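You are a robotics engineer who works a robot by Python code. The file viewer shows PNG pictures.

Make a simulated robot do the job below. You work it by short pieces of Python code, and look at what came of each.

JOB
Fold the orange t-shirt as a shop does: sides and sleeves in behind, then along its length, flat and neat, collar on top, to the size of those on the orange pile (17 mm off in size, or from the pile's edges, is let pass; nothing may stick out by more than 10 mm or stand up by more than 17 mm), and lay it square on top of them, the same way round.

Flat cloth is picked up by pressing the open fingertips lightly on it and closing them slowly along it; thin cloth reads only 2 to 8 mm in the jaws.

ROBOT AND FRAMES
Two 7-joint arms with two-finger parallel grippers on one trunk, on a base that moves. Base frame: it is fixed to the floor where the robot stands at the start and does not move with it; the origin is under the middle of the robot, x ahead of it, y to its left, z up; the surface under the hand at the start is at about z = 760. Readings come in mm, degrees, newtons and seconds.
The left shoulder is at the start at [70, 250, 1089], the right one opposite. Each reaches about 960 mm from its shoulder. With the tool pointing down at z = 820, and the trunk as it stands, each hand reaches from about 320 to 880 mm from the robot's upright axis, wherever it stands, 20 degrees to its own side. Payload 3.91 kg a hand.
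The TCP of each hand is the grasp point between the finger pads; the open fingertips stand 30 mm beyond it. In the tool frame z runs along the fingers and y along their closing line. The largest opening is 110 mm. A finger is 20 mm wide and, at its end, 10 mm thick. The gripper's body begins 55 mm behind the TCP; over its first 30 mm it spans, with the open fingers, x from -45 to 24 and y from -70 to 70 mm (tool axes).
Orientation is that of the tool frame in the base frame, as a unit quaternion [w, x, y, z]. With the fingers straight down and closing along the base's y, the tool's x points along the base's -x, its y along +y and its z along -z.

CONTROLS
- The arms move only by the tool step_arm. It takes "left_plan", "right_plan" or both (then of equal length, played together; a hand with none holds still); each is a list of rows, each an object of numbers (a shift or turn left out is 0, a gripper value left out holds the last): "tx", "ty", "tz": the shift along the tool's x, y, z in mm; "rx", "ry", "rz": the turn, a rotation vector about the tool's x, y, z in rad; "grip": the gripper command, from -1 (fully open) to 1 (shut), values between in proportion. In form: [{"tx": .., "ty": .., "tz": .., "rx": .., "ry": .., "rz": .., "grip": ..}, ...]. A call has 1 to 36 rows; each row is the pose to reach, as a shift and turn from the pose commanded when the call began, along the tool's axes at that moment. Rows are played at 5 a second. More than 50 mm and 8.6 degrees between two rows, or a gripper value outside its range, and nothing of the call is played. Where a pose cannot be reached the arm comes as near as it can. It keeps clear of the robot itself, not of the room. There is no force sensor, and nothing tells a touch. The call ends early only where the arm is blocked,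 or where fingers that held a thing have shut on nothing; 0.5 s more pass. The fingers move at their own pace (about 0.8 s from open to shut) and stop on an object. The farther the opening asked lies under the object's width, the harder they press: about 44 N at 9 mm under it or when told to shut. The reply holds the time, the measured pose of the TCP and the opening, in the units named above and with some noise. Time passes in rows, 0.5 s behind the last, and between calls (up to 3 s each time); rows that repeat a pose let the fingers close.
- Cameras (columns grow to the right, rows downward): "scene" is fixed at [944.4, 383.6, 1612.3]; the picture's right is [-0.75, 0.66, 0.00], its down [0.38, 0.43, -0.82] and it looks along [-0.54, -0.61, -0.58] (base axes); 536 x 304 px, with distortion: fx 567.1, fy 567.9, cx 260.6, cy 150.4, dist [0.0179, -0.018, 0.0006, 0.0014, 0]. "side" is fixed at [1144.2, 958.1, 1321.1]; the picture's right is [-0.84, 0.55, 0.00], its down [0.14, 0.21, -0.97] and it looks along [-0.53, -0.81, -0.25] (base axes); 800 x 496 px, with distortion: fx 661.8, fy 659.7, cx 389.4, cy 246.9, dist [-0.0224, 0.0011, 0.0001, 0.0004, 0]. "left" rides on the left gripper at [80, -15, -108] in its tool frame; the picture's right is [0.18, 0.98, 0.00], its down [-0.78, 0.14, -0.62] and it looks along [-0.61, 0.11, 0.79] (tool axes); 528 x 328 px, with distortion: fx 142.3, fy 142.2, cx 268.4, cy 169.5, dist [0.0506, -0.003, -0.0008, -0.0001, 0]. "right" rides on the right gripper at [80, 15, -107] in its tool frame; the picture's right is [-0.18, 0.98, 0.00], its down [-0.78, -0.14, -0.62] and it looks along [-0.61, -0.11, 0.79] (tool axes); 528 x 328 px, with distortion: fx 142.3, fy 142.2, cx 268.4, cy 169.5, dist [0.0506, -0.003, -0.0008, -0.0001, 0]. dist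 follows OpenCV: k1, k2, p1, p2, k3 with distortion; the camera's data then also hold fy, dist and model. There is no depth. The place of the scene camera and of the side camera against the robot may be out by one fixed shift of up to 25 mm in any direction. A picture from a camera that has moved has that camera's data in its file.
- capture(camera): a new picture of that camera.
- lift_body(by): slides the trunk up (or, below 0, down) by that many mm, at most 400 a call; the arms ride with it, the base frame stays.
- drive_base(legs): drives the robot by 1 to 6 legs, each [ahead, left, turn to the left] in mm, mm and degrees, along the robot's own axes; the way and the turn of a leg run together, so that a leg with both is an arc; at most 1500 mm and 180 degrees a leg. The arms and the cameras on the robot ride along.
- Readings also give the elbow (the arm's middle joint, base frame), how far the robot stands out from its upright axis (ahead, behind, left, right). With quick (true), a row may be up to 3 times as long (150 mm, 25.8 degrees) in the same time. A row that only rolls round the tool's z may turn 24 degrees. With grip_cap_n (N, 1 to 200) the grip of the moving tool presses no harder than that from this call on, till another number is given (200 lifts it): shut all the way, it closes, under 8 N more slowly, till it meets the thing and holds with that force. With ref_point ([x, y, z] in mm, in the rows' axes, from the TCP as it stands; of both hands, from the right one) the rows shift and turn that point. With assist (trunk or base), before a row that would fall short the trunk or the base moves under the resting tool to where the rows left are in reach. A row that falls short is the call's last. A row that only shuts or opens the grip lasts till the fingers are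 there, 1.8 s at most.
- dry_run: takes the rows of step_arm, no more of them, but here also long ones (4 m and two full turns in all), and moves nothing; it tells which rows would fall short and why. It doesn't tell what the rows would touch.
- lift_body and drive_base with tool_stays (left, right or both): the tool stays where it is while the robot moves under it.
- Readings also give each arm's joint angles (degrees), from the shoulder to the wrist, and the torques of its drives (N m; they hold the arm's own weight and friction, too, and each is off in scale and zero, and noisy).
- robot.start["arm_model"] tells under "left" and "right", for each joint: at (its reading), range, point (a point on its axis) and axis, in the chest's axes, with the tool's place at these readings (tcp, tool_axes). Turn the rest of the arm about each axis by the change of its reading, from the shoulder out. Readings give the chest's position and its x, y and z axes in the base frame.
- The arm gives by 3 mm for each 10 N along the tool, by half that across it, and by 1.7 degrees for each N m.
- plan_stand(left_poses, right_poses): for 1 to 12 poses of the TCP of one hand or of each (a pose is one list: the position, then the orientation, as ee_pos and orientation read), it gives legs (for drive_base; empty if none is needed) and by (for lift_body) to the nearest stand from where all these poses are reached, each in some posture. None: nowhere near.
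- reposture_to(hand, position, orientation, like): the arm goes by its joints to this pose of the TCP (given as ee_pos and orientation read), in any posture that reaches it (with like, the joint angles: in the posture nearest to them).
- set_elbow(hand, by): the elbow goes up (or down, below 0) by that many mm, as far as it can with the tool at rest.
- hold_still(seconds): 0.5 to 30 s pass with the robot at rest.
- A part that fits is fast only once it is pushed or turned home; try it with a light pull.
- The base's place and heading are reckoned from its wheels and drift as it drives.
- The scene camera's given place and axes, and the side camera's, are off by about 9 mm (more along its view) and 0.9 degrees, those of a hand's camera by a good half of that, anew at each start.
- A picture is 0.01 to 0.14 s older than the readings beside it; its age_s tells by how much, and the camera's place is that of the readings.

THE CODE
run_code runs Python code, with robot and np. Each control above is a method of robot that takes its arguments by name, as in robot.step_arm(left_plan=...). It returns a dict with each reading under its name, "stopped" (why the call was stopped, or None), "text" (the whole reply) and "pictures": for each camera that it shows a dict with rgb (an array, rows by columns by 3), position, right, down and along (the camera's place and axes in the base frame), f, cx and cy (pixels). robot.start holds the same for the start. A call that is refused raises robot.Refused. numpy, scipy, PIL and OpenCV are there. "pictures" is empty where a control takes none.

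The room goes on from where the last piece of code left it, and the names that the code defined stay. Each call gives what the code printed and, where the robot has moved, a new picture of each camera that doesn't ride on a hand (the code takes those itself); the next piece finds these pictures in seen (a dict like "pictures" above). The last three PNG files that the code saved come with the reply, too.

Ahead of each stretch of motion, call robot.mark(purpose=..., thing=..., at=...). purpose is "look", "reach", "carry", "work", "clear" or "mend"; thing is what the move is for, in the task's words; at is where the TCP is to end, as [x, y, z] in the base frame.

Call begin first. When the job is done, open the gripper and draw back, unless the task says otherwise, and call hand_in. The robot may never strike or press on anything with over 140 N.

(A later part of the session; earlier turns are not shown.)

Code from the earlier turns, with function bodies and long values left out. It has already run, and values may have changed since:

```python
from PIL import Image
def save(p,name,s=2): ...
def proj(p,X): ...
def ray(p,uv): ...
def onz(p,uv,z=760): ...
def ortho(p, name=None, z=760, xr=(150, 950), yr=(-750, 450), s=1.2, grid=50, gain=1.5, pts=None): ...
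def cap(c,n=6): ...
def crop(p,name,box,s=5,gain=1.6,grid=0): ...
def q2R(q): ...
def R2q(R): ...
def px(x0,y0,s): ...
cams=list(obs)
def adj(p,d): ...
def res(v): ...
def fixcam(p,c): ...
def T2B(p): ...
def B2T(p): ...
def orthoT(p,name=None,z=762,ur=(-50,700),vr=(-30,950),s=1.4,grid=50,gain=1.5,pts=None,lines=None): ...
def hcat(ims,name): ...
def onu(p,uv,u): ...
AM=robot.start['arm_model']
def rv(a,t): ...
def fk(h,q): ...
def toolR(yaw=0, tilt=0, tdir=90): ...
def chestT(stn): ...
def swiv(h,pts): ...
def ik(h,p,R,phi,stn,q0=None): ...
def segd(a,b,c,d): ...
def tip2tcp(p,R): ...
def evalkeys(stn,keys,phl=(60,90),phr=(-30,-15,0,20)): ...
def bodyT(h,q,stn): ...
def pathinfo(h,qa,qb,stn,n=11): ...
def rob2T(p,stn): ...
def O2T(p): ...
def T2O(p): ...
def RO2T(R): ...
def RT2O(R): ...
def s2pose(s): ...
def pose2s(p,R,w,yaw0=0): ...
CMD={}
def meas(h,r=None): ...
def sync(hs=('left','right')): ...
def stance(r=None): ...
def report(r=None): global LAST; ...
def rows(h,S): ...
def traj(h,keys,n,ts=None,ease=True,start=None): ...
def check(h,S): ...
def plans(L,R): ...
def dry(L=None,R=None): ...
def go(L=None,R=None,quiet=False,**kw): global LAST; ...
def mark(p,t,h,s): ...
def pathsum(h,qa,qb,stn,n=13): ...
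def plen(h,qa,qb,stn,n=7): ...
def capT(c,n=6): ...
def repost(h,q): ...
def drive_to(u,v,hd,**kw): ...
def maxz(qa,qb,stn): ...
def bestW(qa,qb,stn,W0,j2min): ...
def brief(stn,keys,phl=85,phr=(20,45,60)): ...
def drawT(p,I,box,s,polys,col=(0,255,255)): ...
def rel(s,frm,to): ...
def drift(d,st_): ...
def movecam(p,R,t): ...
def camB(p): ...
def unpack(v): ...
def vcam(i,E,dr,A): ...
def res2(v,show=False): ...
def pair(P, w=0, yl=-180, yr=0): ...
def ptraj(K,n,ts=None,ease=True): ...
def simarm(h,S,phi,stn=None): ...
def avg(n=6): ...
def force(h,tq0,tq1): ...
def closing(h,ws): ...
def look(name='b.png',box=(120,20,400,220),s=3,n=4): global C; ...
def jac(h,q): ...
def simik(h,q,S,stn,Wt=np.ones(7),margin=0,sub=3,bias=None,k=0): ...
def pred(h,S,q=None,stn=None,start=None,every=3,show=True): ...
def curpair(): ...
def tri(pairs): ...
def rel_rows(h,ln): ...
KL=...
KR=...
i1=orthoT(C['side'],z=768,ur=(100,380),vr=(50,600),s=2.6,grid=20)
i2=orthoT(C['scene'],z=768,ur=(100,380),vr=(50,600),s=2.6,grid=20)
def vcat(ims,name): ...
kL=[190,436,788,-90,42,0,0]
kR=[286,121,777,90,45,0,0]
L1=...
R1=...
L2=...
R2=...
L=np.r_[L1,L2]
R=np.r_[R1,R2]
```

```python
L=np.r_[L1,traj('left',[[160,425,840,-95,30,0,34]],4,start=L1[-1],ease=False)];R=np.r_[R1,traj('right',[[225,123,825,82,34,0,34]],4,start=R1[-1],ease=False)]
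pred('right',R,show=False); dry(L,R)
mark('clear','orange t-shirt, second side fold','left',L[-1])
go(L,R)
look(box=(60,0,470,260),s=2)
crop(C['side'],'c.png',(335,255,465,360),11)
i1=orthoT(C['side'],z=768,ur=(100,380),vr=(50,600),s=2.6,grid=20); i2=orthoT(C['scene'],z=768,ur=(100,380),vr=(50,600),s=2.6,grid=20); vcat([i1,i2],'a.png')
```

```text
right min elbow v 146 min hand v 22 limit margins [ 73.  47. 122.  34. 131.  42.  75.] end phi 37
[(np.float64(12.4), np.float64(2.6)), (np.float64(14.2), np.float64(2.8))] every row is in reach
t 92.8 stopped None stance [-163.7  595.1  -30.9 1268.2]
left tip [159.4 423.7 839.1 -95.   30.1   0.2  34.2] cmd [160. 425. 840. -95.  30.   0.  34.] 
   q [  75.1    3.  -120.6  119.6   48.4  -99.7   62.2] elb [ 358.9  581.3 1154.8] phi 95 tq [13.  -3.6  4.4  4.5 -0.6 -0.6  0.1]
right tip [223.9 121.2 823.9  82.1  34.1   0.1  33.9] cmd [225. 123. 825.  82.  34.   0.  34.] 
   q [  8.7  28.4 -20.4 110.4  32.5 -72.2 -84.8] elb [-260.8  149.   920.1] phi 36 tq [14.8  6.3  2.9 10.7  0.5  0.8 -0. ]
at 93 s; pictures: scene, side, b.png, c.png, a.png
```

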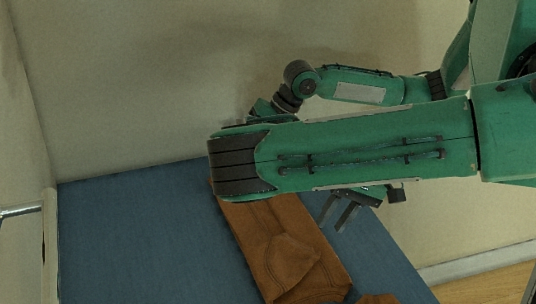

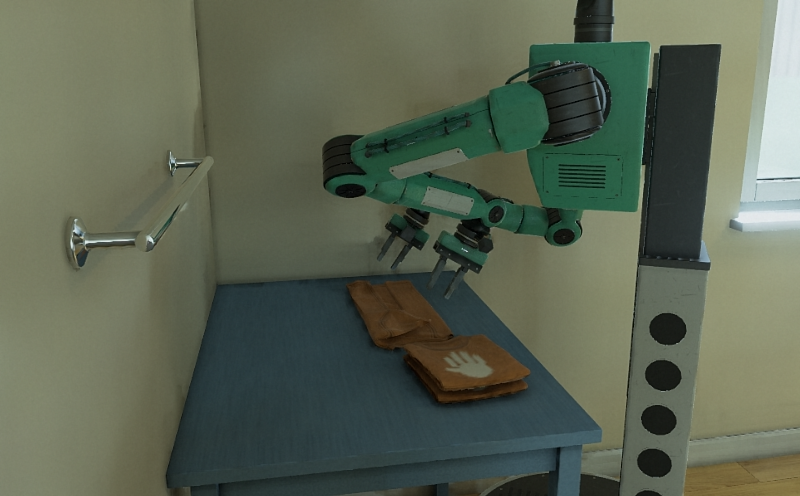

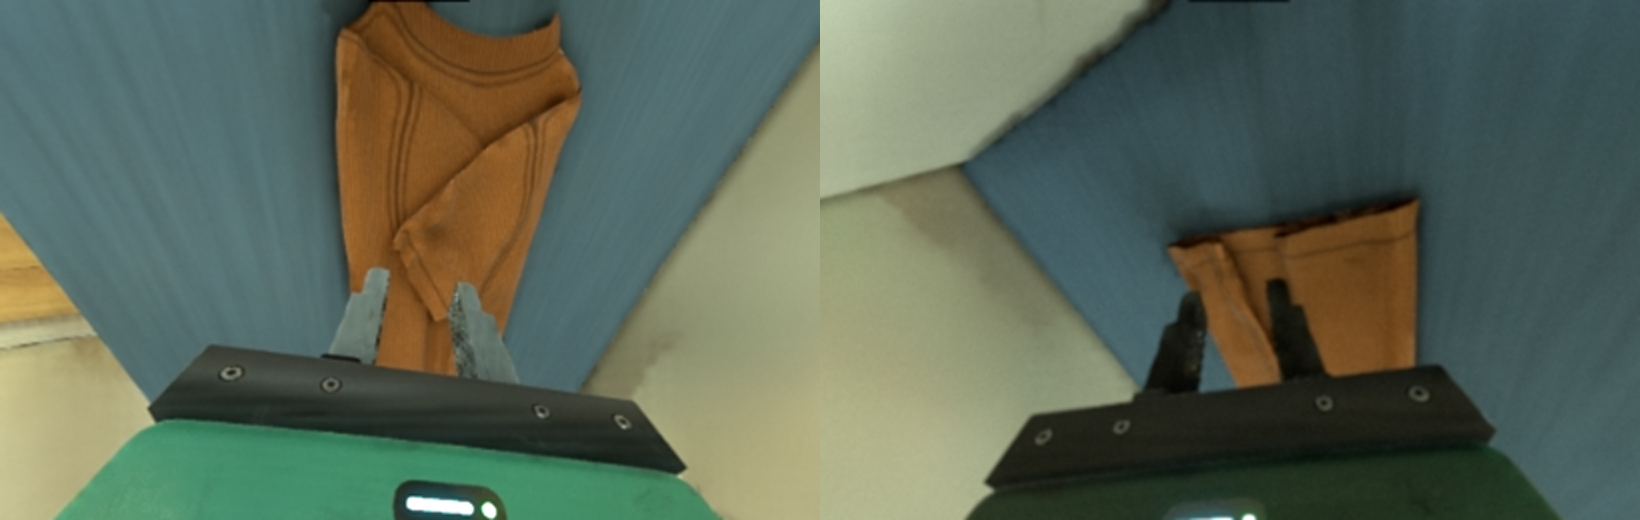

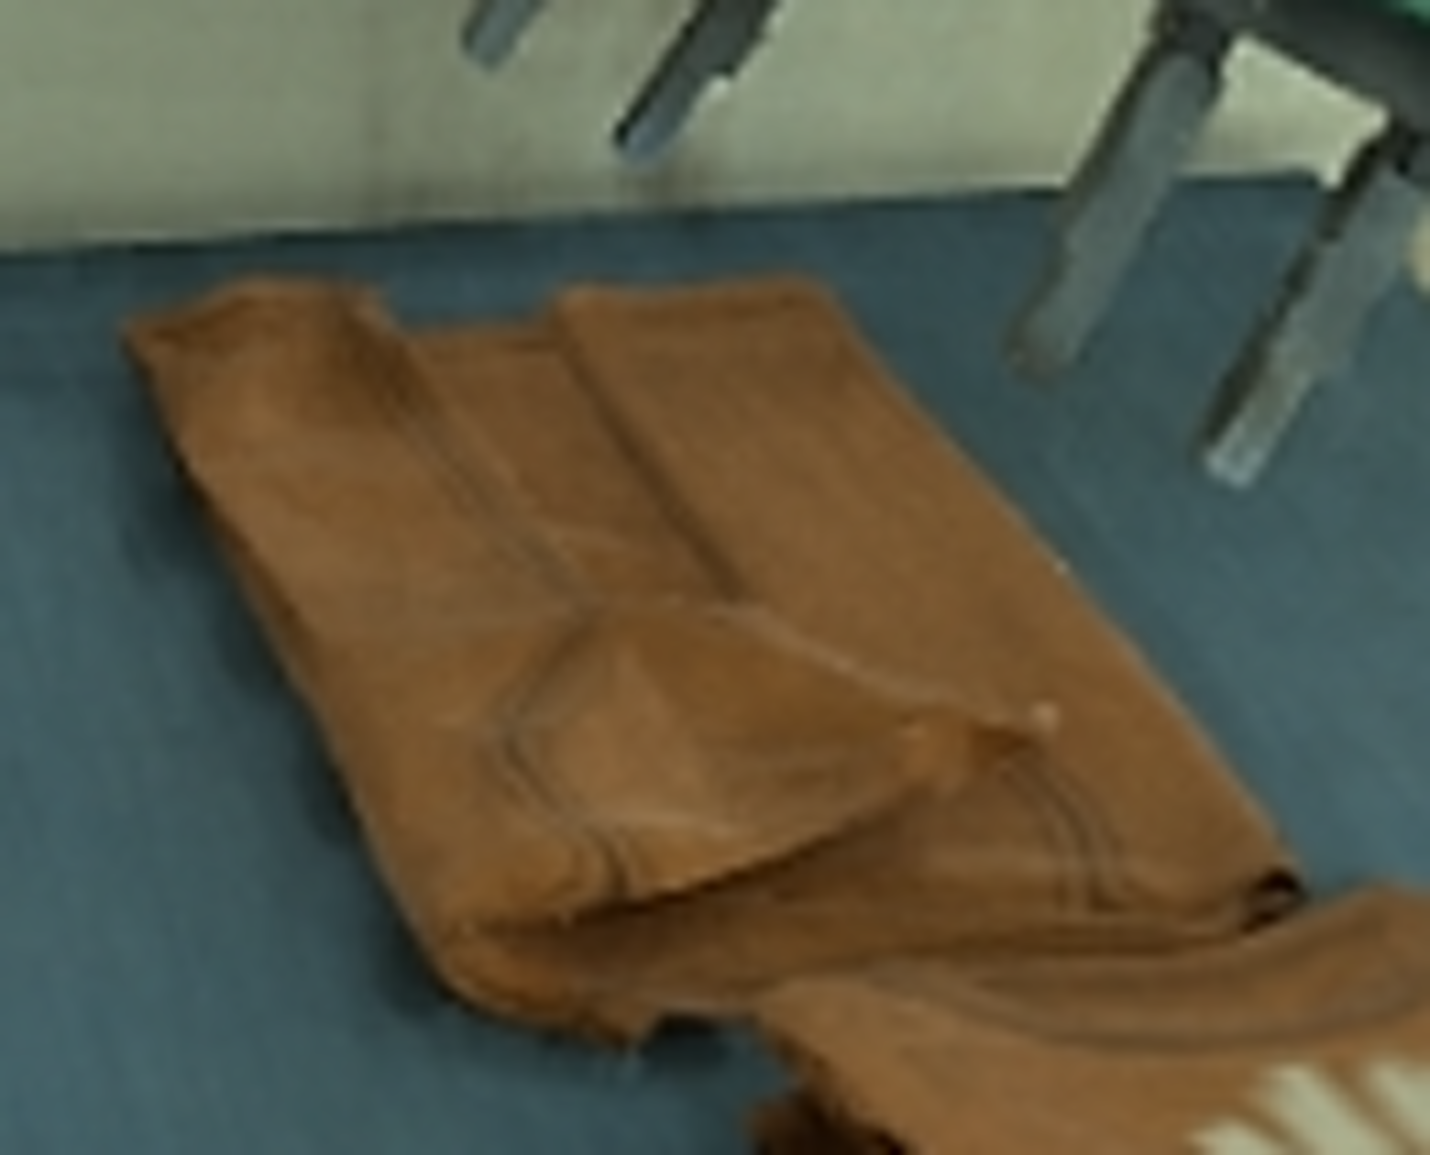

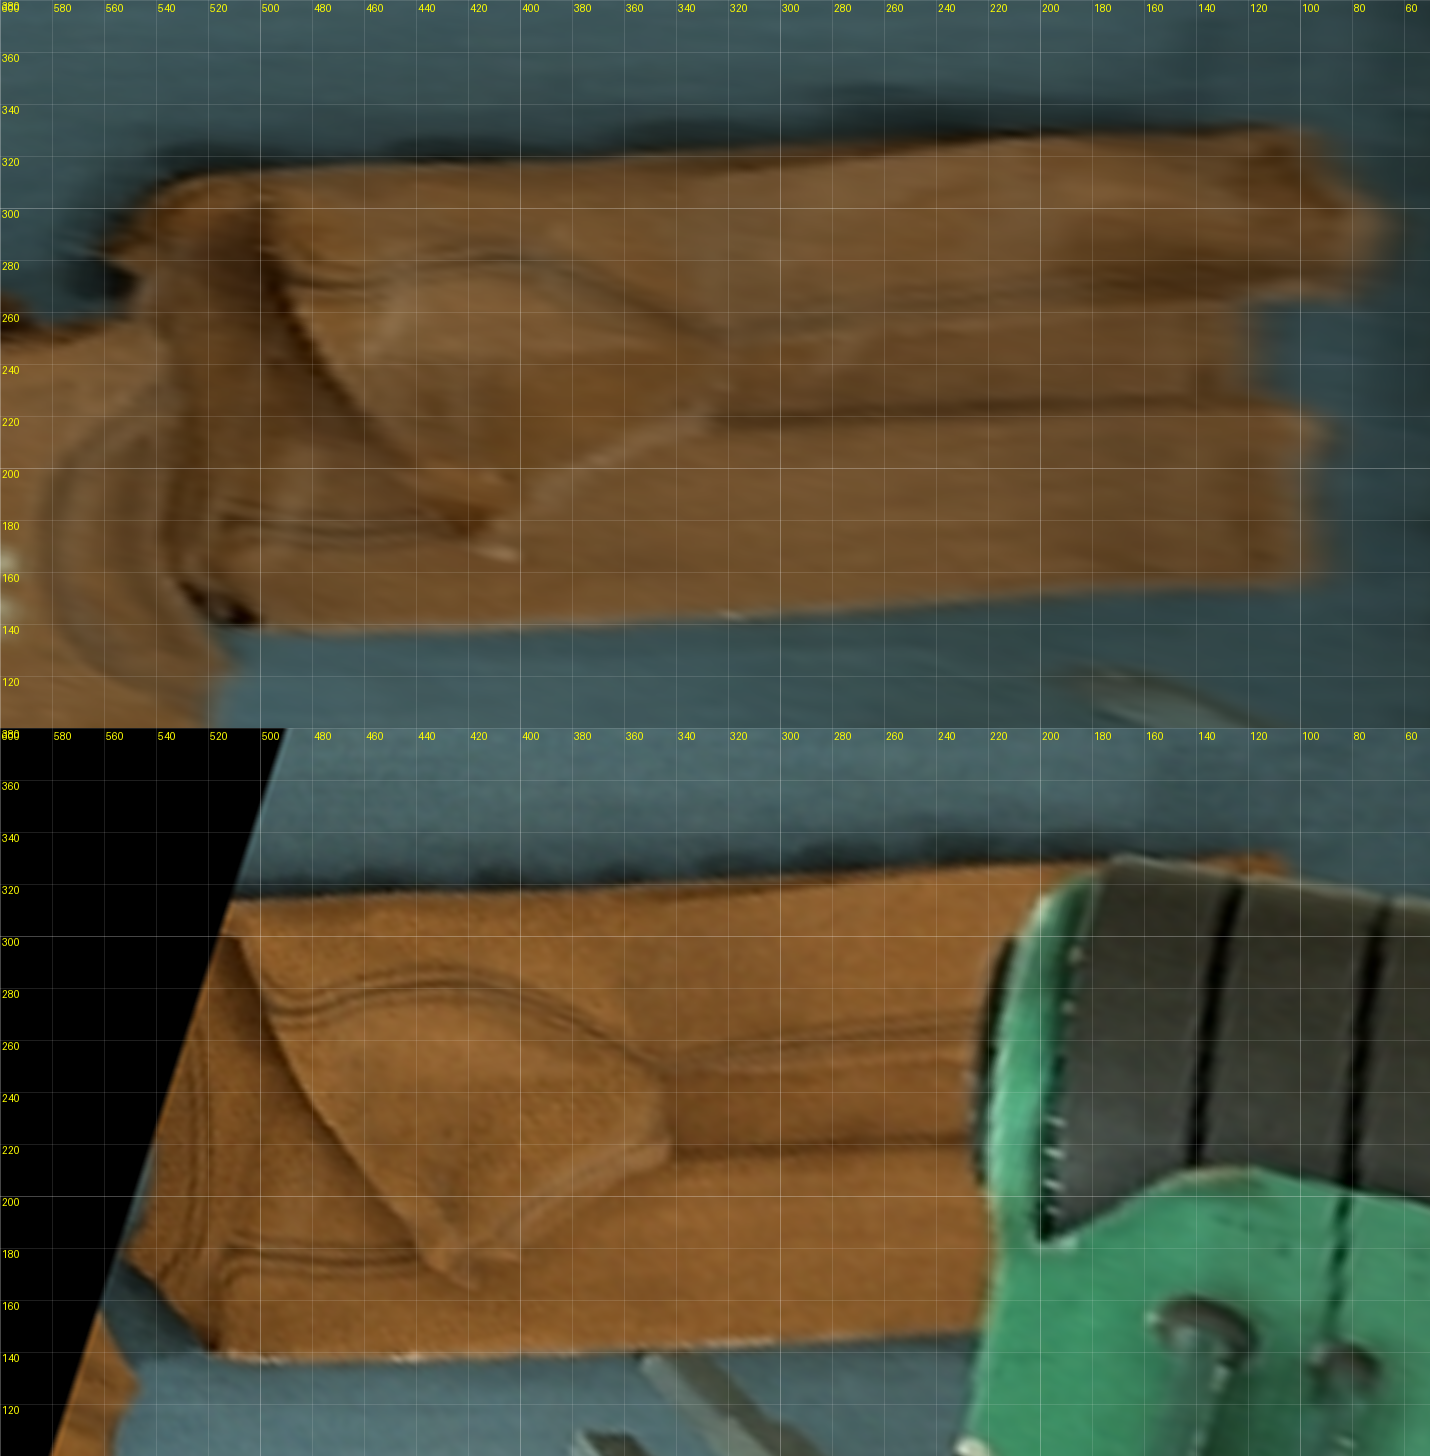

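```python
C7=C
def hemrows(cu,cv,al,sp,rad,zend,lean,n,z0=761,splay=0):
    a=np.radians(al); c=np.array([np.cos(a),np.sin(a)]); f=np.array([c[1],-c[0]]); K=[]
    for th,ln,sl in ((0,0,1),(30,.12,.96),(60,.35,.96),(90,.6,1),(120,.8,.97),(150,.95,.97),(180,1,1)):
        t=np.radians(th); r=rad[0]+(rad[1]-rad[0])*th/180
        K.append([rad[0]-r*np.cos(t)*sl,z0+r*np.sin(t)*sl+(zend-z0)*(th/180)**2,ln*lean])
    P=ptraj(K,n); L=[];R=[]
    for d,z,ln in np.r_[[K[0]],P]:
        m=np.array([cu,cv])+c*d
        L.append([*(m+f*sp/2),z,al-270,*(-c*ln-f*splay),0]); R.append([*(m-f*sp/2),z,al-90,*(-c*ln+f*splay),0])
    return np.array(L),np.array(R)
Lh,Rh=hemrows(242,121,92.6,138,(187,177),792,30,14)
def evalst(stn,phr,phl=100,Ls=None,Rs=None):
    o=[]
    for h,S,phi in(('left',Lh if Ls is None else Ls,phl),('right',Rh if Rs is None else Rs,phr)):
        p,R=s2pose(S[0]); q0=np.array([75,10,-100,60,80,-65,-100.] if h=='left' else [10,10,-10,100,10,-105,-10.])
        q,ok,Pp=ik(h,p,R,phi,stn,q0)
        if not ok: return h+' no'
        Q=np.r_[[q],simik(h,q,S,stn,sub=2)]; lim=np.array(AM[h]['range']); B=[bodyT(h,q,stn) for q in Q]
        o.append((Q,B,np.minimum(Q-lim[:,0],lim[:,1]-Q).min(0)))
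    (QL,BL,mL),(QR,BR,mR)=o
    cl=min(min(segd(a[2][3],a[2][5],b[2][5],b[0]),segd(a[2][5],a[0],b[2][3],b[2][5]),segd(a[2][3],a[2][5],b[2][3],b[2][5])) for a,b in zip(BL,BR))
    return f"L mg {mL.round()} R mg {mR.round()} ev {min(b[2][3,1] for b in BR):.0f} j2min {QR[:,1].min():.0f} phiEnd {swiv('right',fk('right',QR[-1])[2]):.0f} cl {cl:.0f}"
for stn in [(-165,560,-31,1300),(-165,540,-31,1330),(-165,520,-25,1330),(-160,560,-38,1330),(-150,560,-45,1350),(-200,500,-25,1330)]:
    for phr in(10,20,30): print(stn,phr,evalst(stn,phr))
```

```text
(-165, 560, -31, 1300) 10 L mg [78.  7. 25. 19. 72. 52. 79.] R mg [ 69.  10.  82.  25. 133. -20. 150.] ev 230 j2min -13 phiEnd -3 cl 138
(-165, 560, -31, 1300) 20 L mg [78.  7. 25. 19. 72. 52. 79.] R mg [ 75.  12.  76.  25. 143. -22. 144.] ev 186 j2min -11 phiEnd 7 cl 138
(-165, 560, -31, 1300) 30 L mg [78.  7. 25. 19. 72. 52. 79.] R mg [ 81.  14.  71.  25. 140. -23. 136.] ev 141 j2min -9 phiEnd 15 cl 138
(-165, 540, -31, 1330) 10 L mg [81.  9. 24. 20. 74. 54. 80.] R mg [ 68.   8.  82.  27. 132. -16. 148.] ev 219 j2min -15 phiEnd -6 cl 138
(-165, 540, -31, 1330) 20 L mg [81.  9. 24. 20. 74. 54. 80.] R mg [ 73.  10.  76.  27. 141. -18. 142.] ev 174 j2min -13 phiEnd 4 cl 138
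(-165, 540, -31, 1330) 30 L mg [81.  9. 24. 20. 74. 54. 80.] R mg [ 79.  12.  71.  27. 141. -19. 135.] ev 130 j2min -11 phiEnd 13 cl 138
(-165, 520, -25, 1330) 10 L mg [79.  3. 22. 23. 73. 54. 75.] R mg [ 66.   8.  85.  23. 130. -17. 145.] ev 205 j2min -15 phiEnd -8 cl 136
(-165, 520, -25, 1330) 20 L mg [79.  3. 22. 23. 73. 54. 75.] R mg [ 71.  10.  80.  23. 140. -20. 139.] ev 158 j2min -13 phiEnd 1 cl 136
(-165, 520, -25, 1330) 30 L mg [79.  3. 22. 23. 73. 54. 75.] R mg [ 74.  12.  74.  23. 142. -21. 133.] ev 111 j2min -11 phiEnd 10 cl 136
(-160, 560, -38, 1330) 10 L mg [83. 17. 26. 17. 76. 54. 86.] R mg [ 69.   8.  78.  30. 133. -14. 151.] ev 235 j2min -15 phiEnd -3 cl 138
(-160, 560, -38, 1330) 20 L mg [83. 17. 26. 17. 76. 54. 86.] R mg [ 74.  10.  72.  30. 142. -16. 144.] ev 194 j2min -13 phiEnd 6 cl 138
(-160, 560, -38, 1330) 30 L mg [83. 17. 26. 17. 76. 54. 86.] R mg [ 80.  11.  67.  30. 140. -17. 138.] ev 152 j2min -12 phiEnd 15 cl 138
(-150, 560, -45, 1350) 10 L mg [87. 27. 28. 15. 81. 56. 93.] R mg [ 68.   7.  74.  35. 133.  -9. 150.] ev 242 j2min -16 phiEnd -3 cl 138
(-150, 560, -45, 1350) 20 L mg [87. 27. 28. 15. 81. 56. 93.] R mg [ 73.   8.  68.  35. 142. -11. 145.] ev 204 j2min -15 phiEnd 6 cl 138
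(-150, 560, -45, 1350) 30 L mg [87. 27. 28. 15. 81. 56. 93.] R mg [ 79.   9.  62.  35. 140. -12. 139.] ev 165 j2min -14 phiEnd 16 cl 138
(-200, 500, -25, 1330) 10 L mg [81.  6. 24. 26. 73. 54. 72.] R mg [ 71.   4.  85.  29. 134. -17. 143.] ev 180 j2min -19 phiEnd -4 cl 135
(-200, 500, -25, 1330) 20 L mg [81.  6. 24. 26. 73. 54. 72.] R mg [ 76.   6.  79.  29. 144. -19. 137.] ev 135 j2min -17 phiEnd 5 cl 135
(-200, 500, -25, 1330) 30 L mg [81.  6. 24. 26. 73. 54. 72.] R mg [ 79.   8.  73.  29. 141. -19. 131.] ev 90 j2min -15 phiEnd 14 cl 135
at 93 s; pictures: none, as the robot has not moved
```

```python
def worst(stn,Rs):
    o=[]
    for s in Rs[::2]:
        p,R=s2pose(s); c,Rc=chestT(stn); S=c+Rc@[65.5,-249,0]; Wp=p-190*R[:,2]; d=np.linalg.norm(Wp-S); a=(Wp-S)/d
        x=(d*d+400**2-370**2)/(2*d); r=np.sqrt(max(0,400**2-x*x)); o.append((S+a*x)[1]-r*np.sqrt(1-a[1]**2))
    return np.round(o)
for stn in [(-205,635,-52,1268),(-215,650,-55,1268),(-215,650,-60,1300),(-225,660,-55,1268)]:
    print(stn,'leg',np.hypot(stn[0]-17,stn[1]-857).round(),'worst elbow v',worst(stn,Rh))
    for phr in(40,60,80): print('  ',phr,evalst(stn,phr))
```

```text
(-205, 635, -52, 1268) leg 314.0 worst elbow v [102.  87.  81.  99. 152. 220. 264. 286.]
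   40 L mg [81. 31. 32. 15. 75. 49. 86.] R mg [ 98.   6.  57.  45. 128. -12. 139.] ev 183 j2min -17 phiEnd 37 cl 138
   60 L mg [81. 31. 32. 15. 75. 49. 86.] R mg [111.   5.  45.  45. 112.  -5. 125.] ev 126 j2min -18 phiEnd 58 cl 138
   80 L mg [81. 31. 32. 15. 75. 49. 86.] R mg [ 95.   1.  33.  45.  96.   7. 113.] ev 89 j2min -22 phiEnd 80 cl 138
(-215, 650, -55, 1268) leg 311.0 worst elbow v [139. 121. 111. 125. 173. 236. 280. 302.]
   40 L mg [82. 33. 33. 15. 74. 49. 84.] R mg [ 99.   4.  57.  49. 128.  -9. 142.] ev 204 j2min -19 phiEnd 39 cl 138
   60 L mg [82. 33. 33. 15. 74. 49. 84.] R mg [109.   3.  45.  49. 111.  -2. 128.] ev 151 j2min -20 phiEnd 60 cl 138
   80 L mg [82. 33. 33. 15. 74. 49. 84.] R mg [ 93.  -1.  32.  49.  94.  10. 116.] ev 118 j2min -24 phiEnd 82 cl 138
(-215, 650, -60, 1300) leg 311.0 worst elbow v [187. 158. 140. 149. 194. 256. 301. 326.]
   40 L mg [87. 40. 34. 16. 76. 51. 87.] R mg [ 97.   1.  53.  37. 128.  -4. 143.] ev 226 j2min -22 phiEnd 39 cl 138
   60 L mg [87. 40. 34. 16. 76. 51. 87.] R mg [109.  -1.  40.  37. 110.   3. 130.] ev 176 j2min -24 phiEnd 60 cl 138
   80 L mg [87. 40. 34. 16. 76. 51. 87.] R mg [ 94.  -6.  27.  37.  93.  15. 119.] ev 144 j2min -29 phiEnd 83 cl 138
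(-225, 660, -55, 1268) leg 312.0 worst elbow v [158. 137. 125. 137. 183. 245. 287. 310.]
   40 L mg [81. 31. 33. 18. 72. 49. 80.] R mg [100.   4.  58.  47. 128.  -8. 143.] ev 213 j2min -19 phiEnd 39 cl 138
   60 L mg [81. 31. 33. 18. 72. 49. 80.] R mg [108.   3.  45.  47. 110.  -1. 129.] ev 163 j2min -20 phiEnd 60 cl 138
   80 L mg [81. 31. 33. 18. 72. 49. 80.] R mg [ 93.  -1.  33.  47.  93.  11. 118.] ev 131 j2min -24 phiEnd 83 cl 138
at 93 s; pictures: none, as the robot has not moved
```

```python
def hemrows(cu,cv,al,sp,rad,zend,lean,n,z0=761,rl=20,rle=10,hs=1.0):
    a=np.radians(al); c=np.array([np.cos(a),np.sin(a)]); f=np.array([c[1],-c[0]]); K=[]
    for th,ln,sl,k in ((0,0,1,0),(30,.12,.96,.55*rl),(60,.35,.96,.9*rl),(90,.6,1,rl),(120,.8,.97,rl),(150,.95,.97,(rl+rle)/2),(180,1,1,rle)):
        t=np.radians(th); r=rad[0]+(rad[1]-rad[0])*th/180
        K.append([rad[0]-r*np.cos(t)*sl,z0+r*np.sin(t)*sl*hs+(zend-z0)*(th/180)**2,ln*lean,k])
    P=ptraj(K,n); L=[];R=[]
    for d,z,ln,k in np.r_[[K[0]],P]:
        m=np.array([cu,cv])+c*d
        L.append([*(m+f*sp/2),z,al-270,*(-c*ln),0]); R.append([*(m-f*sp/2),z,al-90,*(-c*ln+f*k),0])
    return np.array(L),np.array(R)
Lh,Rh=hemrows(242,121,92.6,138,(187,177),792,30,12,rl=20,rle=8,hs=.93)
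for stn in [(-164,595,-40,1300),(-180,600,-42,1310),(-190,620,-45,1310),(-200,610,-45,1320),(-200,630,-48,1310)]:
    for phr in(35,45,55): print(stn,phr,evalst(stn,phr))
```

```text
(-164, 595, -40, 1300) 35 L mg [81. 15. 27. 17. 74. 52. 83.] R mg [ 79.  16.  68.  19. 135.  -3. 143.] ev 157 j2min -7 phiEnd 15 cl 138
(-164, 595, -40, 1300) 45 L mg [81. 15. 27. 17. 74. 52. 83.] R mg [ 86.  17.  62.  19. 127.  -5. 135.] ev 117 j2min -6 phiEnd 24 cl 138
(-164, 595, -40, 1300) 55 L mg [81. 15. 27. 17. 74. 52. 83.] R mg [ 92.  17.  56.  19. 120.  -5. 128.] ev 78 j2min -6 phiEnd 33 cl 138
(-180, 600, -42, 1310) 35 L mg [82. 17. 28. 19. 73. 53. 81.] R mg [ 81.  14.  67.  24. 135.   0. 143.] ev 165 j2min -9 phiEnd 16 cl 138
(-180, 600, -42, 1310) 45 L mg [82. 17. 28. 19. 73. 53. 81.] R mg [ 87.  15.  61.  24. 127.  -1. 136.] ev 126 j2min -8 phiEnd 25 cl 138
(-180, 600, -42, 1310) 55 L mg [82. 17. 28. 19. 73. 53. 81.] R mg [ 93.  15.  55.  24. 120.  -2. 129.] ev 88 j2min -8 phiEnd 35 cl 138
(-190, 620, -45, 1310) 35 L mg [82. 17. 28. 20. 71. 52. 77.] R mg [ 83.  14.  67.  28. 134.   2. 145.] ev 185 j2min -9 phiEnd 19 cl 137
(-190, 620, -45, 1310) 45 L mg [82. 17. 28. 20. 71. 52. 77.] R mg [ 89.  14.  61.  28. 126.   1. 138.] ev 148 j2min -9 phiEnd 28 cl 137
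(-190, 620, -45, 1310) 55 L mg [82. 17. 28. 20. 71. 52. 77.] R mg [ 95.  14.  55.  28. 119.   1. 131.] ev 112 j2min -9 phiEnd 37 cl 137
(-200, 610, -45, 1320) 35 L mg [83. 18. 28. 22. 72. 53. 76.] R mg [ 83.  12.  67.  30. 135.   4. 144.] ev 179 j2min -11 phiEnd 18 cl 137
(-200, 610, -45, 1320) 45 L mg [83. 18. 28. 22. 72. 53. 76.] R mg [ 89.  12.  60.  30. 127.   3. 137.] ev 142 j2min -11 phiEnd 28 cl 137
(-200, 610, -45, 1320) 55 L mg [83. 18. 28. 22. 72. 53. 76.] R mg [ 95.  12.  54.  30. 119.   3. 130.] ev 107 j2min -11 phiEnd 37 cl 137
(-200, 630, -48, 1310) 35 L mg [83. 20. 29. 21. 71. 52. 77.] R mg [ 85.  12.  66.  32. 134.   4. 146.] ev 198 j2min -11 phiEnd 21 cl 137
(-200, 630, -48, 1310) 45 L mg [83. 20. 29. 21. 71. 52. 77.] R mg [ 91.  13.  60.  32. 126.   3. 139.] ev 162 j2min -10 phiEnd 30 cl 137
(-200, 630, -48, 1310) 55 L mg [83. 20. 29. 21. 71. 52. 77.] R mg [ 97.  13.  53.  32. 118.   3. 132.] ev 128 j2min -10 phiEnd 40 cl 137
at 93 s; pictures: none, as the robot has not moved
```

```python
mark('reach','orange t-shirt, hem corners','right',[173,118,762,2.6,0,0,36])
r=drive_to(-205,640,-49,tool_stays='both')
if r['stopped'] is None:
    r=robot.lift_body(by=47,tool_stays='both'); report(r); sync()
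C={c:capT(c) for c in cams}
def diffview(a,b,name,**kw):
    hcat([orthoT(a,**kw),orthoT(b,**kw)],name)
diffview(C7['right'],C['right'],'a.png',z=766,ur=(-20,400),vr=(-20,280),s=2.6,grid=20)
diffview(C7['left'],C['left'],'b.png',z=766,ur=(-20,400),vr=(300,600),s=2.6,grid=20)
```

```text
leg [-60.78687471092712, 7.935009480271775, -18.122900487849662]
t 95.9 stopped None stance [-204.6  636.8  -48.2 1268.3]
left tip [161.1 426.1 839.6 -95.   29.9   0.4  34.2] cmd [160. 425. 840. -95.  30.   0.  34.] 
   q [  77.6   19.7 -121.2  123.1   49.9  -97.3   67.3] elb [ 364.9  553.5 1177.1] phi 99 tq [13.8 -0.6  4.2  5.7 -0.4 -0.6  0.1]
right tip [227.4 124.  824.1  82.1  33.9   0.3  33.9] cmd [225. 123. 825.  82.  34.   0.  34.] 
   q [ 30.1  10.1 -34.8  85.   33.7 -71.5 -96.8] elb [-247.5  223.8  933.9] phi 27 tq [22.7 -2.6  2.3 12.1  0.5  0.8  0.1]
t 97.2 stopped None stance [-204.4  636.7  -48.2 1314.5]
left tip [160.9 426.1 839.4 -95.   29.9   0.4  34.2] cmd [161.1 426.1 839.6 -95.   29.9   0.4  34. ] 
   q [  73.7   18.4 -124.2  117.9   45.7  -94.1   67.4] elb [ 355.7  552.1 1196.2] phi 100 tq [14.7 -0.2  4.9  5.2 -0.4 -0.6  0.1]
right tip [227.3 124.1 823.1  82.2  33.9   0.3  33.9] cmd [227.4 124.  824.1  82.1  33.9   0.3  34. ] 
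   q [ 28.3   9.5 -35.4  79.8  33.2 -65.6 -99.6] elb [-250.6  234.5  973.1] phi 27 tq [23.2 -2.6  2.3 12.1  0.5  0.5  0. ]
at 97 s; pictures: scene, side, a.png, b.png
```

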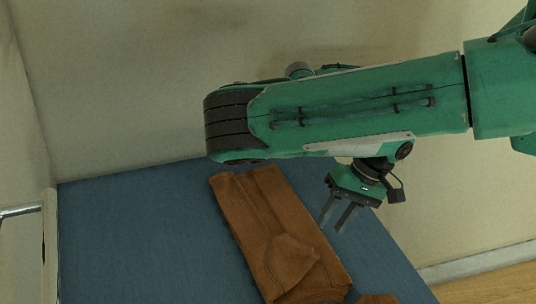

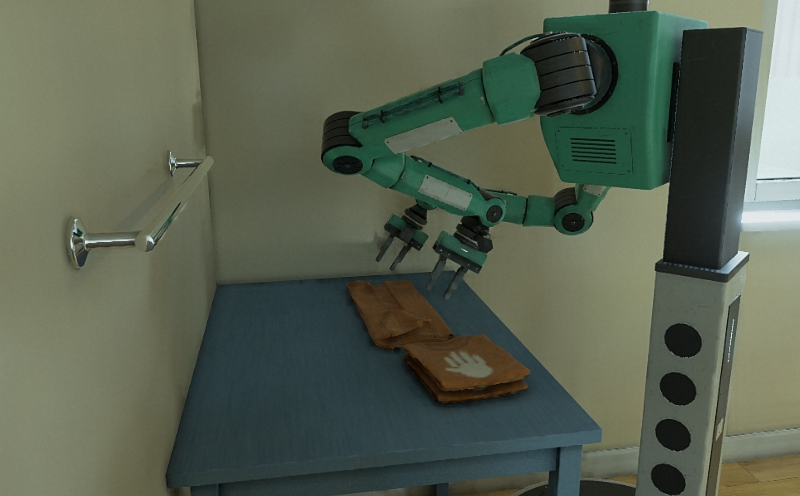

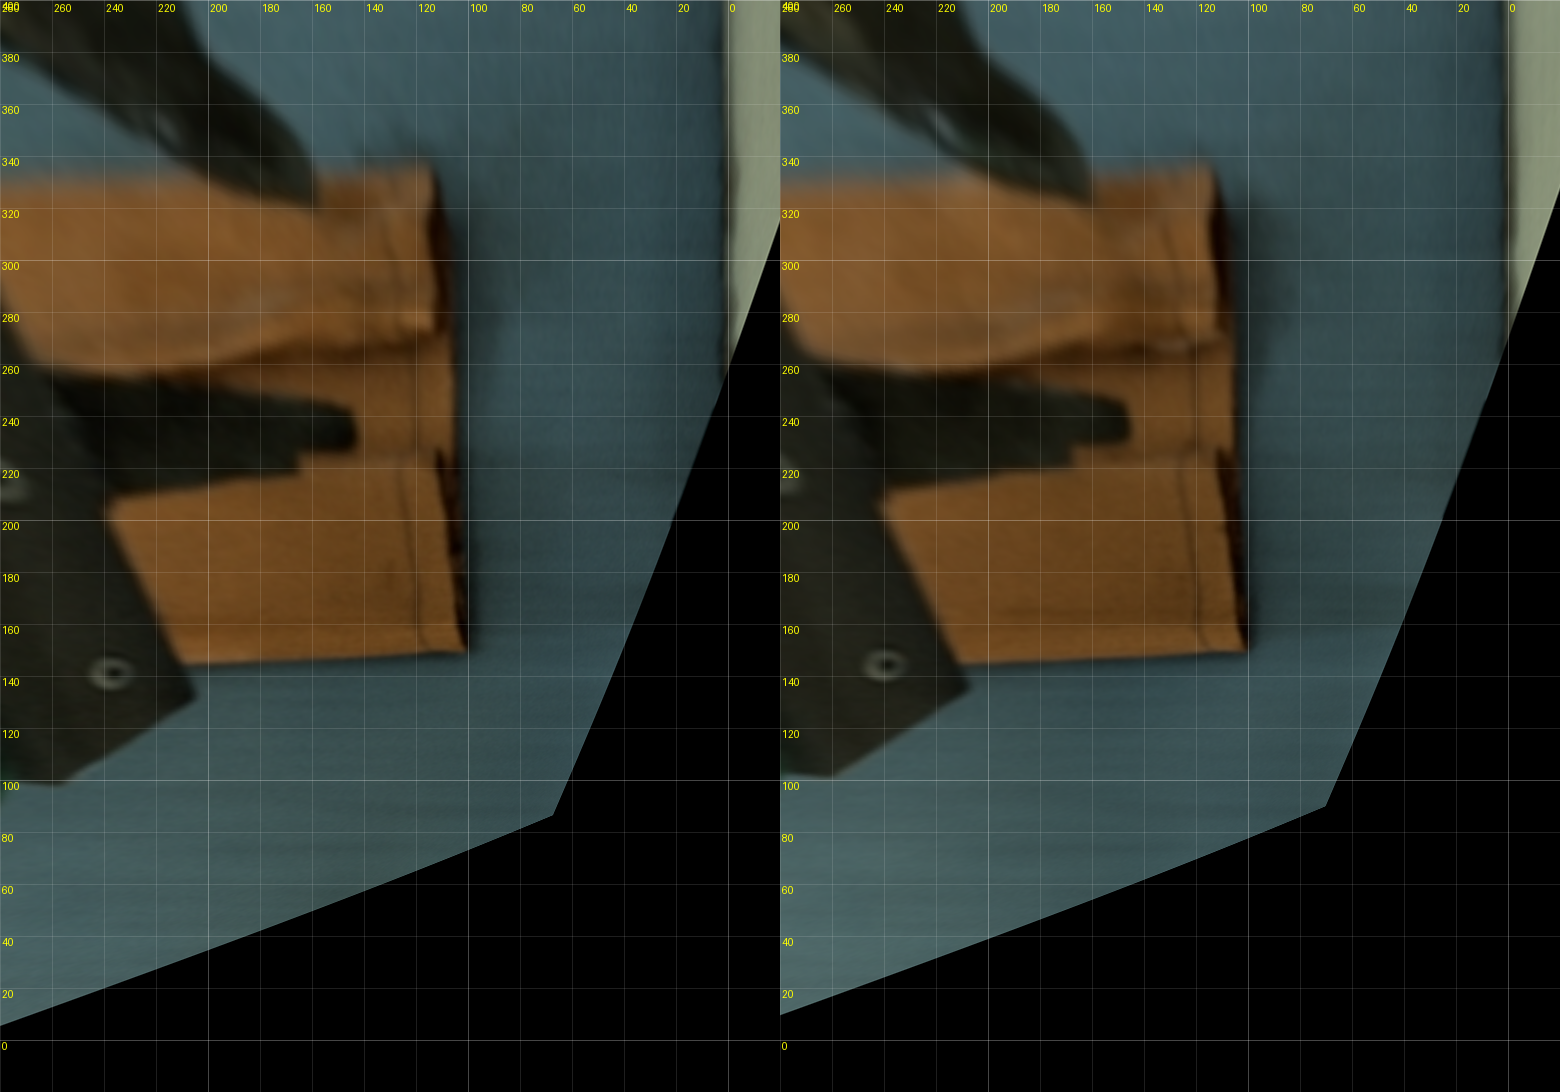

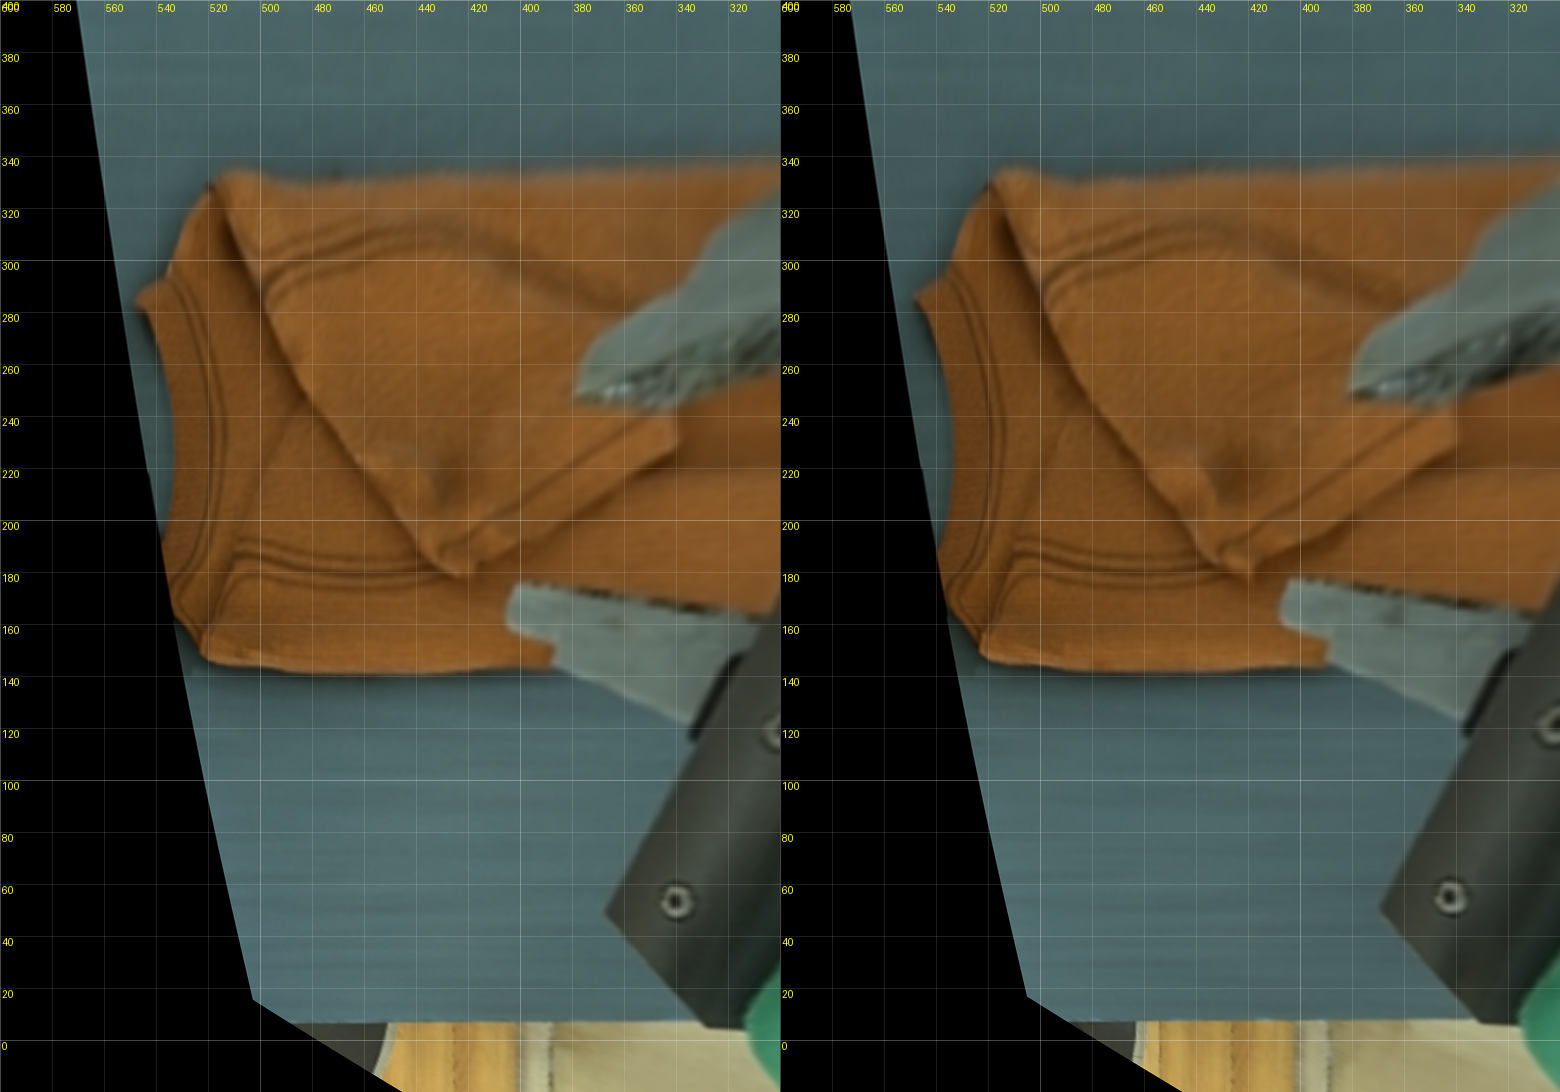

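```python
L=traj('left',[[235,345,845,-120,16,2,38],[305,200,825,-160,3,6,38],[312,125,780,-177.4,0,8,38]],20,ts=[.3,.68,1])
R=traj('right',[[200,124,822,55,22,2,38],[176,120,805,18,6,6,38],[172,118,778,2.6,0,8,38]],20,ts=[.3,.68,1])
Lh,Rh=hemrows(242,121,92.6,140,(187,177),792,30,14,rl=20,rle=8,hs=.93)
pred('right',np.r_[R,Rh]); pred('left',np.r_[L,Lh],show=False); dry(np.r_[L,Lh],np.r_[R,Rh]); print(check('left',L),check('right',R))
```

```text
r 0 [225. 124. 823.  80.  33.   0.] [ 28.   9. -35.  80.  33. -67. -97.] phi 26 elb [-246.  231.  975.] gv 24
r 3 [213. 124. 823.  69.  28.   1.] [ 28.   8. -33.  80.  31. -74. -87.] phi 24 elb [-238.  237.  974.] gv 22
r 6 [199. 124. 822.  54.  21.   2.] [ 29.   5. -30.  79.  28. -82. -73.] phi 20 elb [-223.  245.  975.] gv 25
r 9 [185. 122. 815.  34.  13.   4.] [ 30.   2. -26.  75.  23. -91. -56.] phi 16 elb [-198.  254.  980.] gv 35
r 12 [176. 120. 805.  18.   6.   6.] [ 32.  -2. -23.  69.  19. -97. -42.] phi 12 elb [-176.  259.  988.] gv 30
r 15 [173. 119. 792.   8.   2.   7.] [ 34.  -3. -22.  64.  17. -98. -34.] phi 10 elb [-162.  262.  994.] gv 26
r 18 [172. 118. 781.   3.   0.   8.] [ 34.  -4. -21.  60.  16. -97. -30.] phi 9 elb [-154.  263.  998.] gv 23
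r 21 [172. 123. 783.   3.   3.  -0.] [ 30.  -3. -24.  69.  10. -95. -27.] phi 11 elb [-175.  278.  980.] gv 52
r 24 [169. 175. 874.   3.  15.  -6.] [ 22.  -3. -26.  94.   8. -99. -22.] phi 8 elb [-209.  312.  953.] gv 109
r 27 [164. 305. 938.   3.  21. -17.] [  14.   -7.  -43.  111.  -11. -104.  -11.] phi 5 elb [-222.  376.  936.] gv 241
r 30 [158. 433. 889.   3.  18. -26.] [   7.  -11.  -62.  104.  -30. -103.    2.] phi 1 elb [-235.  441.  930.] gv 373
r 33 [156. 478. 811.   3.  11. -29.] [   4.  -15.  -66.   88.  -34. -101.    9.] phi -2 elb [-228.  471.  935.] gv 420
r 34 [156. 481. 792.   3.   9. -30.] [   4.  -16.  -66.   85.  -34. -100.   10.] phi -3 elb [-226.  474.  936.] gv 424
right min elbow v 231 min hand v 22 limit margins [ 70.   7.  81.  33. 130.  11.  75.] end phi -3
left min elbow v 375 min hand v 41 limit margins [  87.  -27.   23. -112.    3.   24.  -41.] end phi -82
[(np.float64(53.0), np.float64(8.0)), (np.float64(52.9), np.float64(8.0))] left hand would fall short: row 19, 20 (row 19: the arm is stretched; short by 5.0 mm and 1.0 degrees; another posture of the arm reaches the last pose; with assist the robot looks for a place from which the rows are in reach)
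(np.float64(31.4), np.float64(8.0)) (np.float64(4.4), np.float64(7.7))
at 97 s; pictures: scene, side
```

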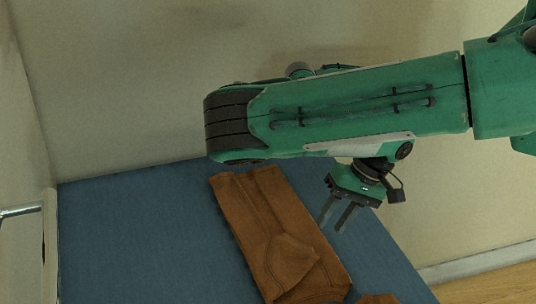

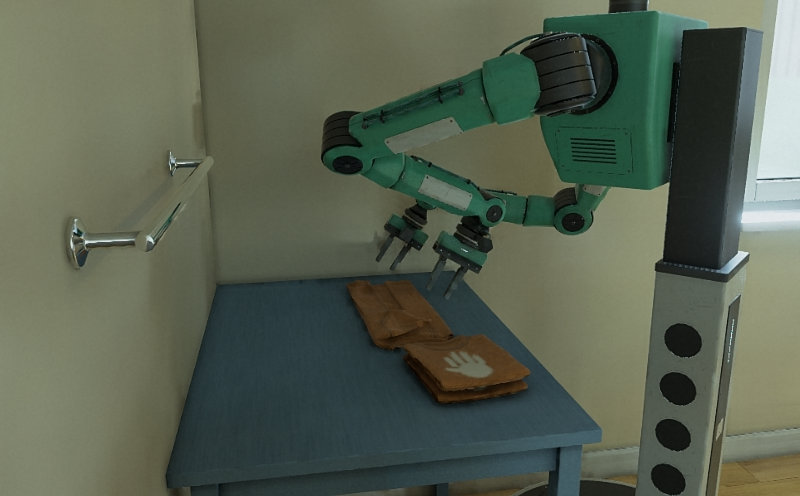

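```python
L=traj('left',[[235,345,845,-120,16,0,37],[303,205,828,-160,3,0,37],[311,131,786,-177.4,0,0,37]],20,ts=[.3,.68,1])
R=traj('right',[[200,126,822,55,22,0,37],[176,125,808,18,7,0,37],[172,124,786,2.6,0,0,37]],20,ts=[.3,.68,1])
Lh,Rh=hemrows(241.5,127.5,92.6,139,(180,170),792,30,14,rl=20,rle=8,hs=.93)
pred('right',np.r_[R,Rh],show=False); pred('left',np.r_[L,Lh],show=False); dry(np.r_[L,Lh],np.r_[R,Rh])
go(L,R)
look()
hcat([orthoT(C['left'],z=766,ur=(220,400),vr=(40,240),s=4,grid=20,pts=[CMD['left']]),orthoT(C['right'],z=766,ur=(90,270),vr=(40,240),s=4,grid=20,pts=[CMD['right']])],'a.png')
```

```text
right min elbow v 231 min hand v 25 limit margins [ 69.   7.  83.  33. 128.  12.  75.] end phi -5
left min elbow v 451 min hand v 59 limit margins [79. 20. 23. 23. 68. 24. 76.] end phi 116
[(np.float64(51.0), np.float64(7.9)), (np.float64(50.9), np.float64(7.4))] every row is in reach
t 102.2 stopped None stance [-204.4  636.7  -48.2 1315. ]
left tip [ 311.1  129.8  786.7 -177.4    0.2    0.    37.4] cmd [ 311.   131.   786.  -177.4    0.     0.    37. ] 
   q [  70.7    0.5 -109.3   36.3   93.3  -62.8  -90.5] elb [ 267.5  462.3 1177.1] phi 103 tq [20.8 -3.5  2.9  0.3 -0.3 -0.2 -0. ]
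right tip [171.4 123.  786.6   2.7   0.   -0.1  36.8] cmd [172.  124.  786.    2.6  -0.    0.   37. ] 
   q [ 31.2  -4.5 -24.1  66.7   8.4 -96.8 -27.2] elb [-166.5  282.2  984. ] phi 10 tq [24.7 -6.2 -0.4 11.7  0.5  0.1 -0. ]
at 102 s; pictures: scene, side, b.png, a.png
```

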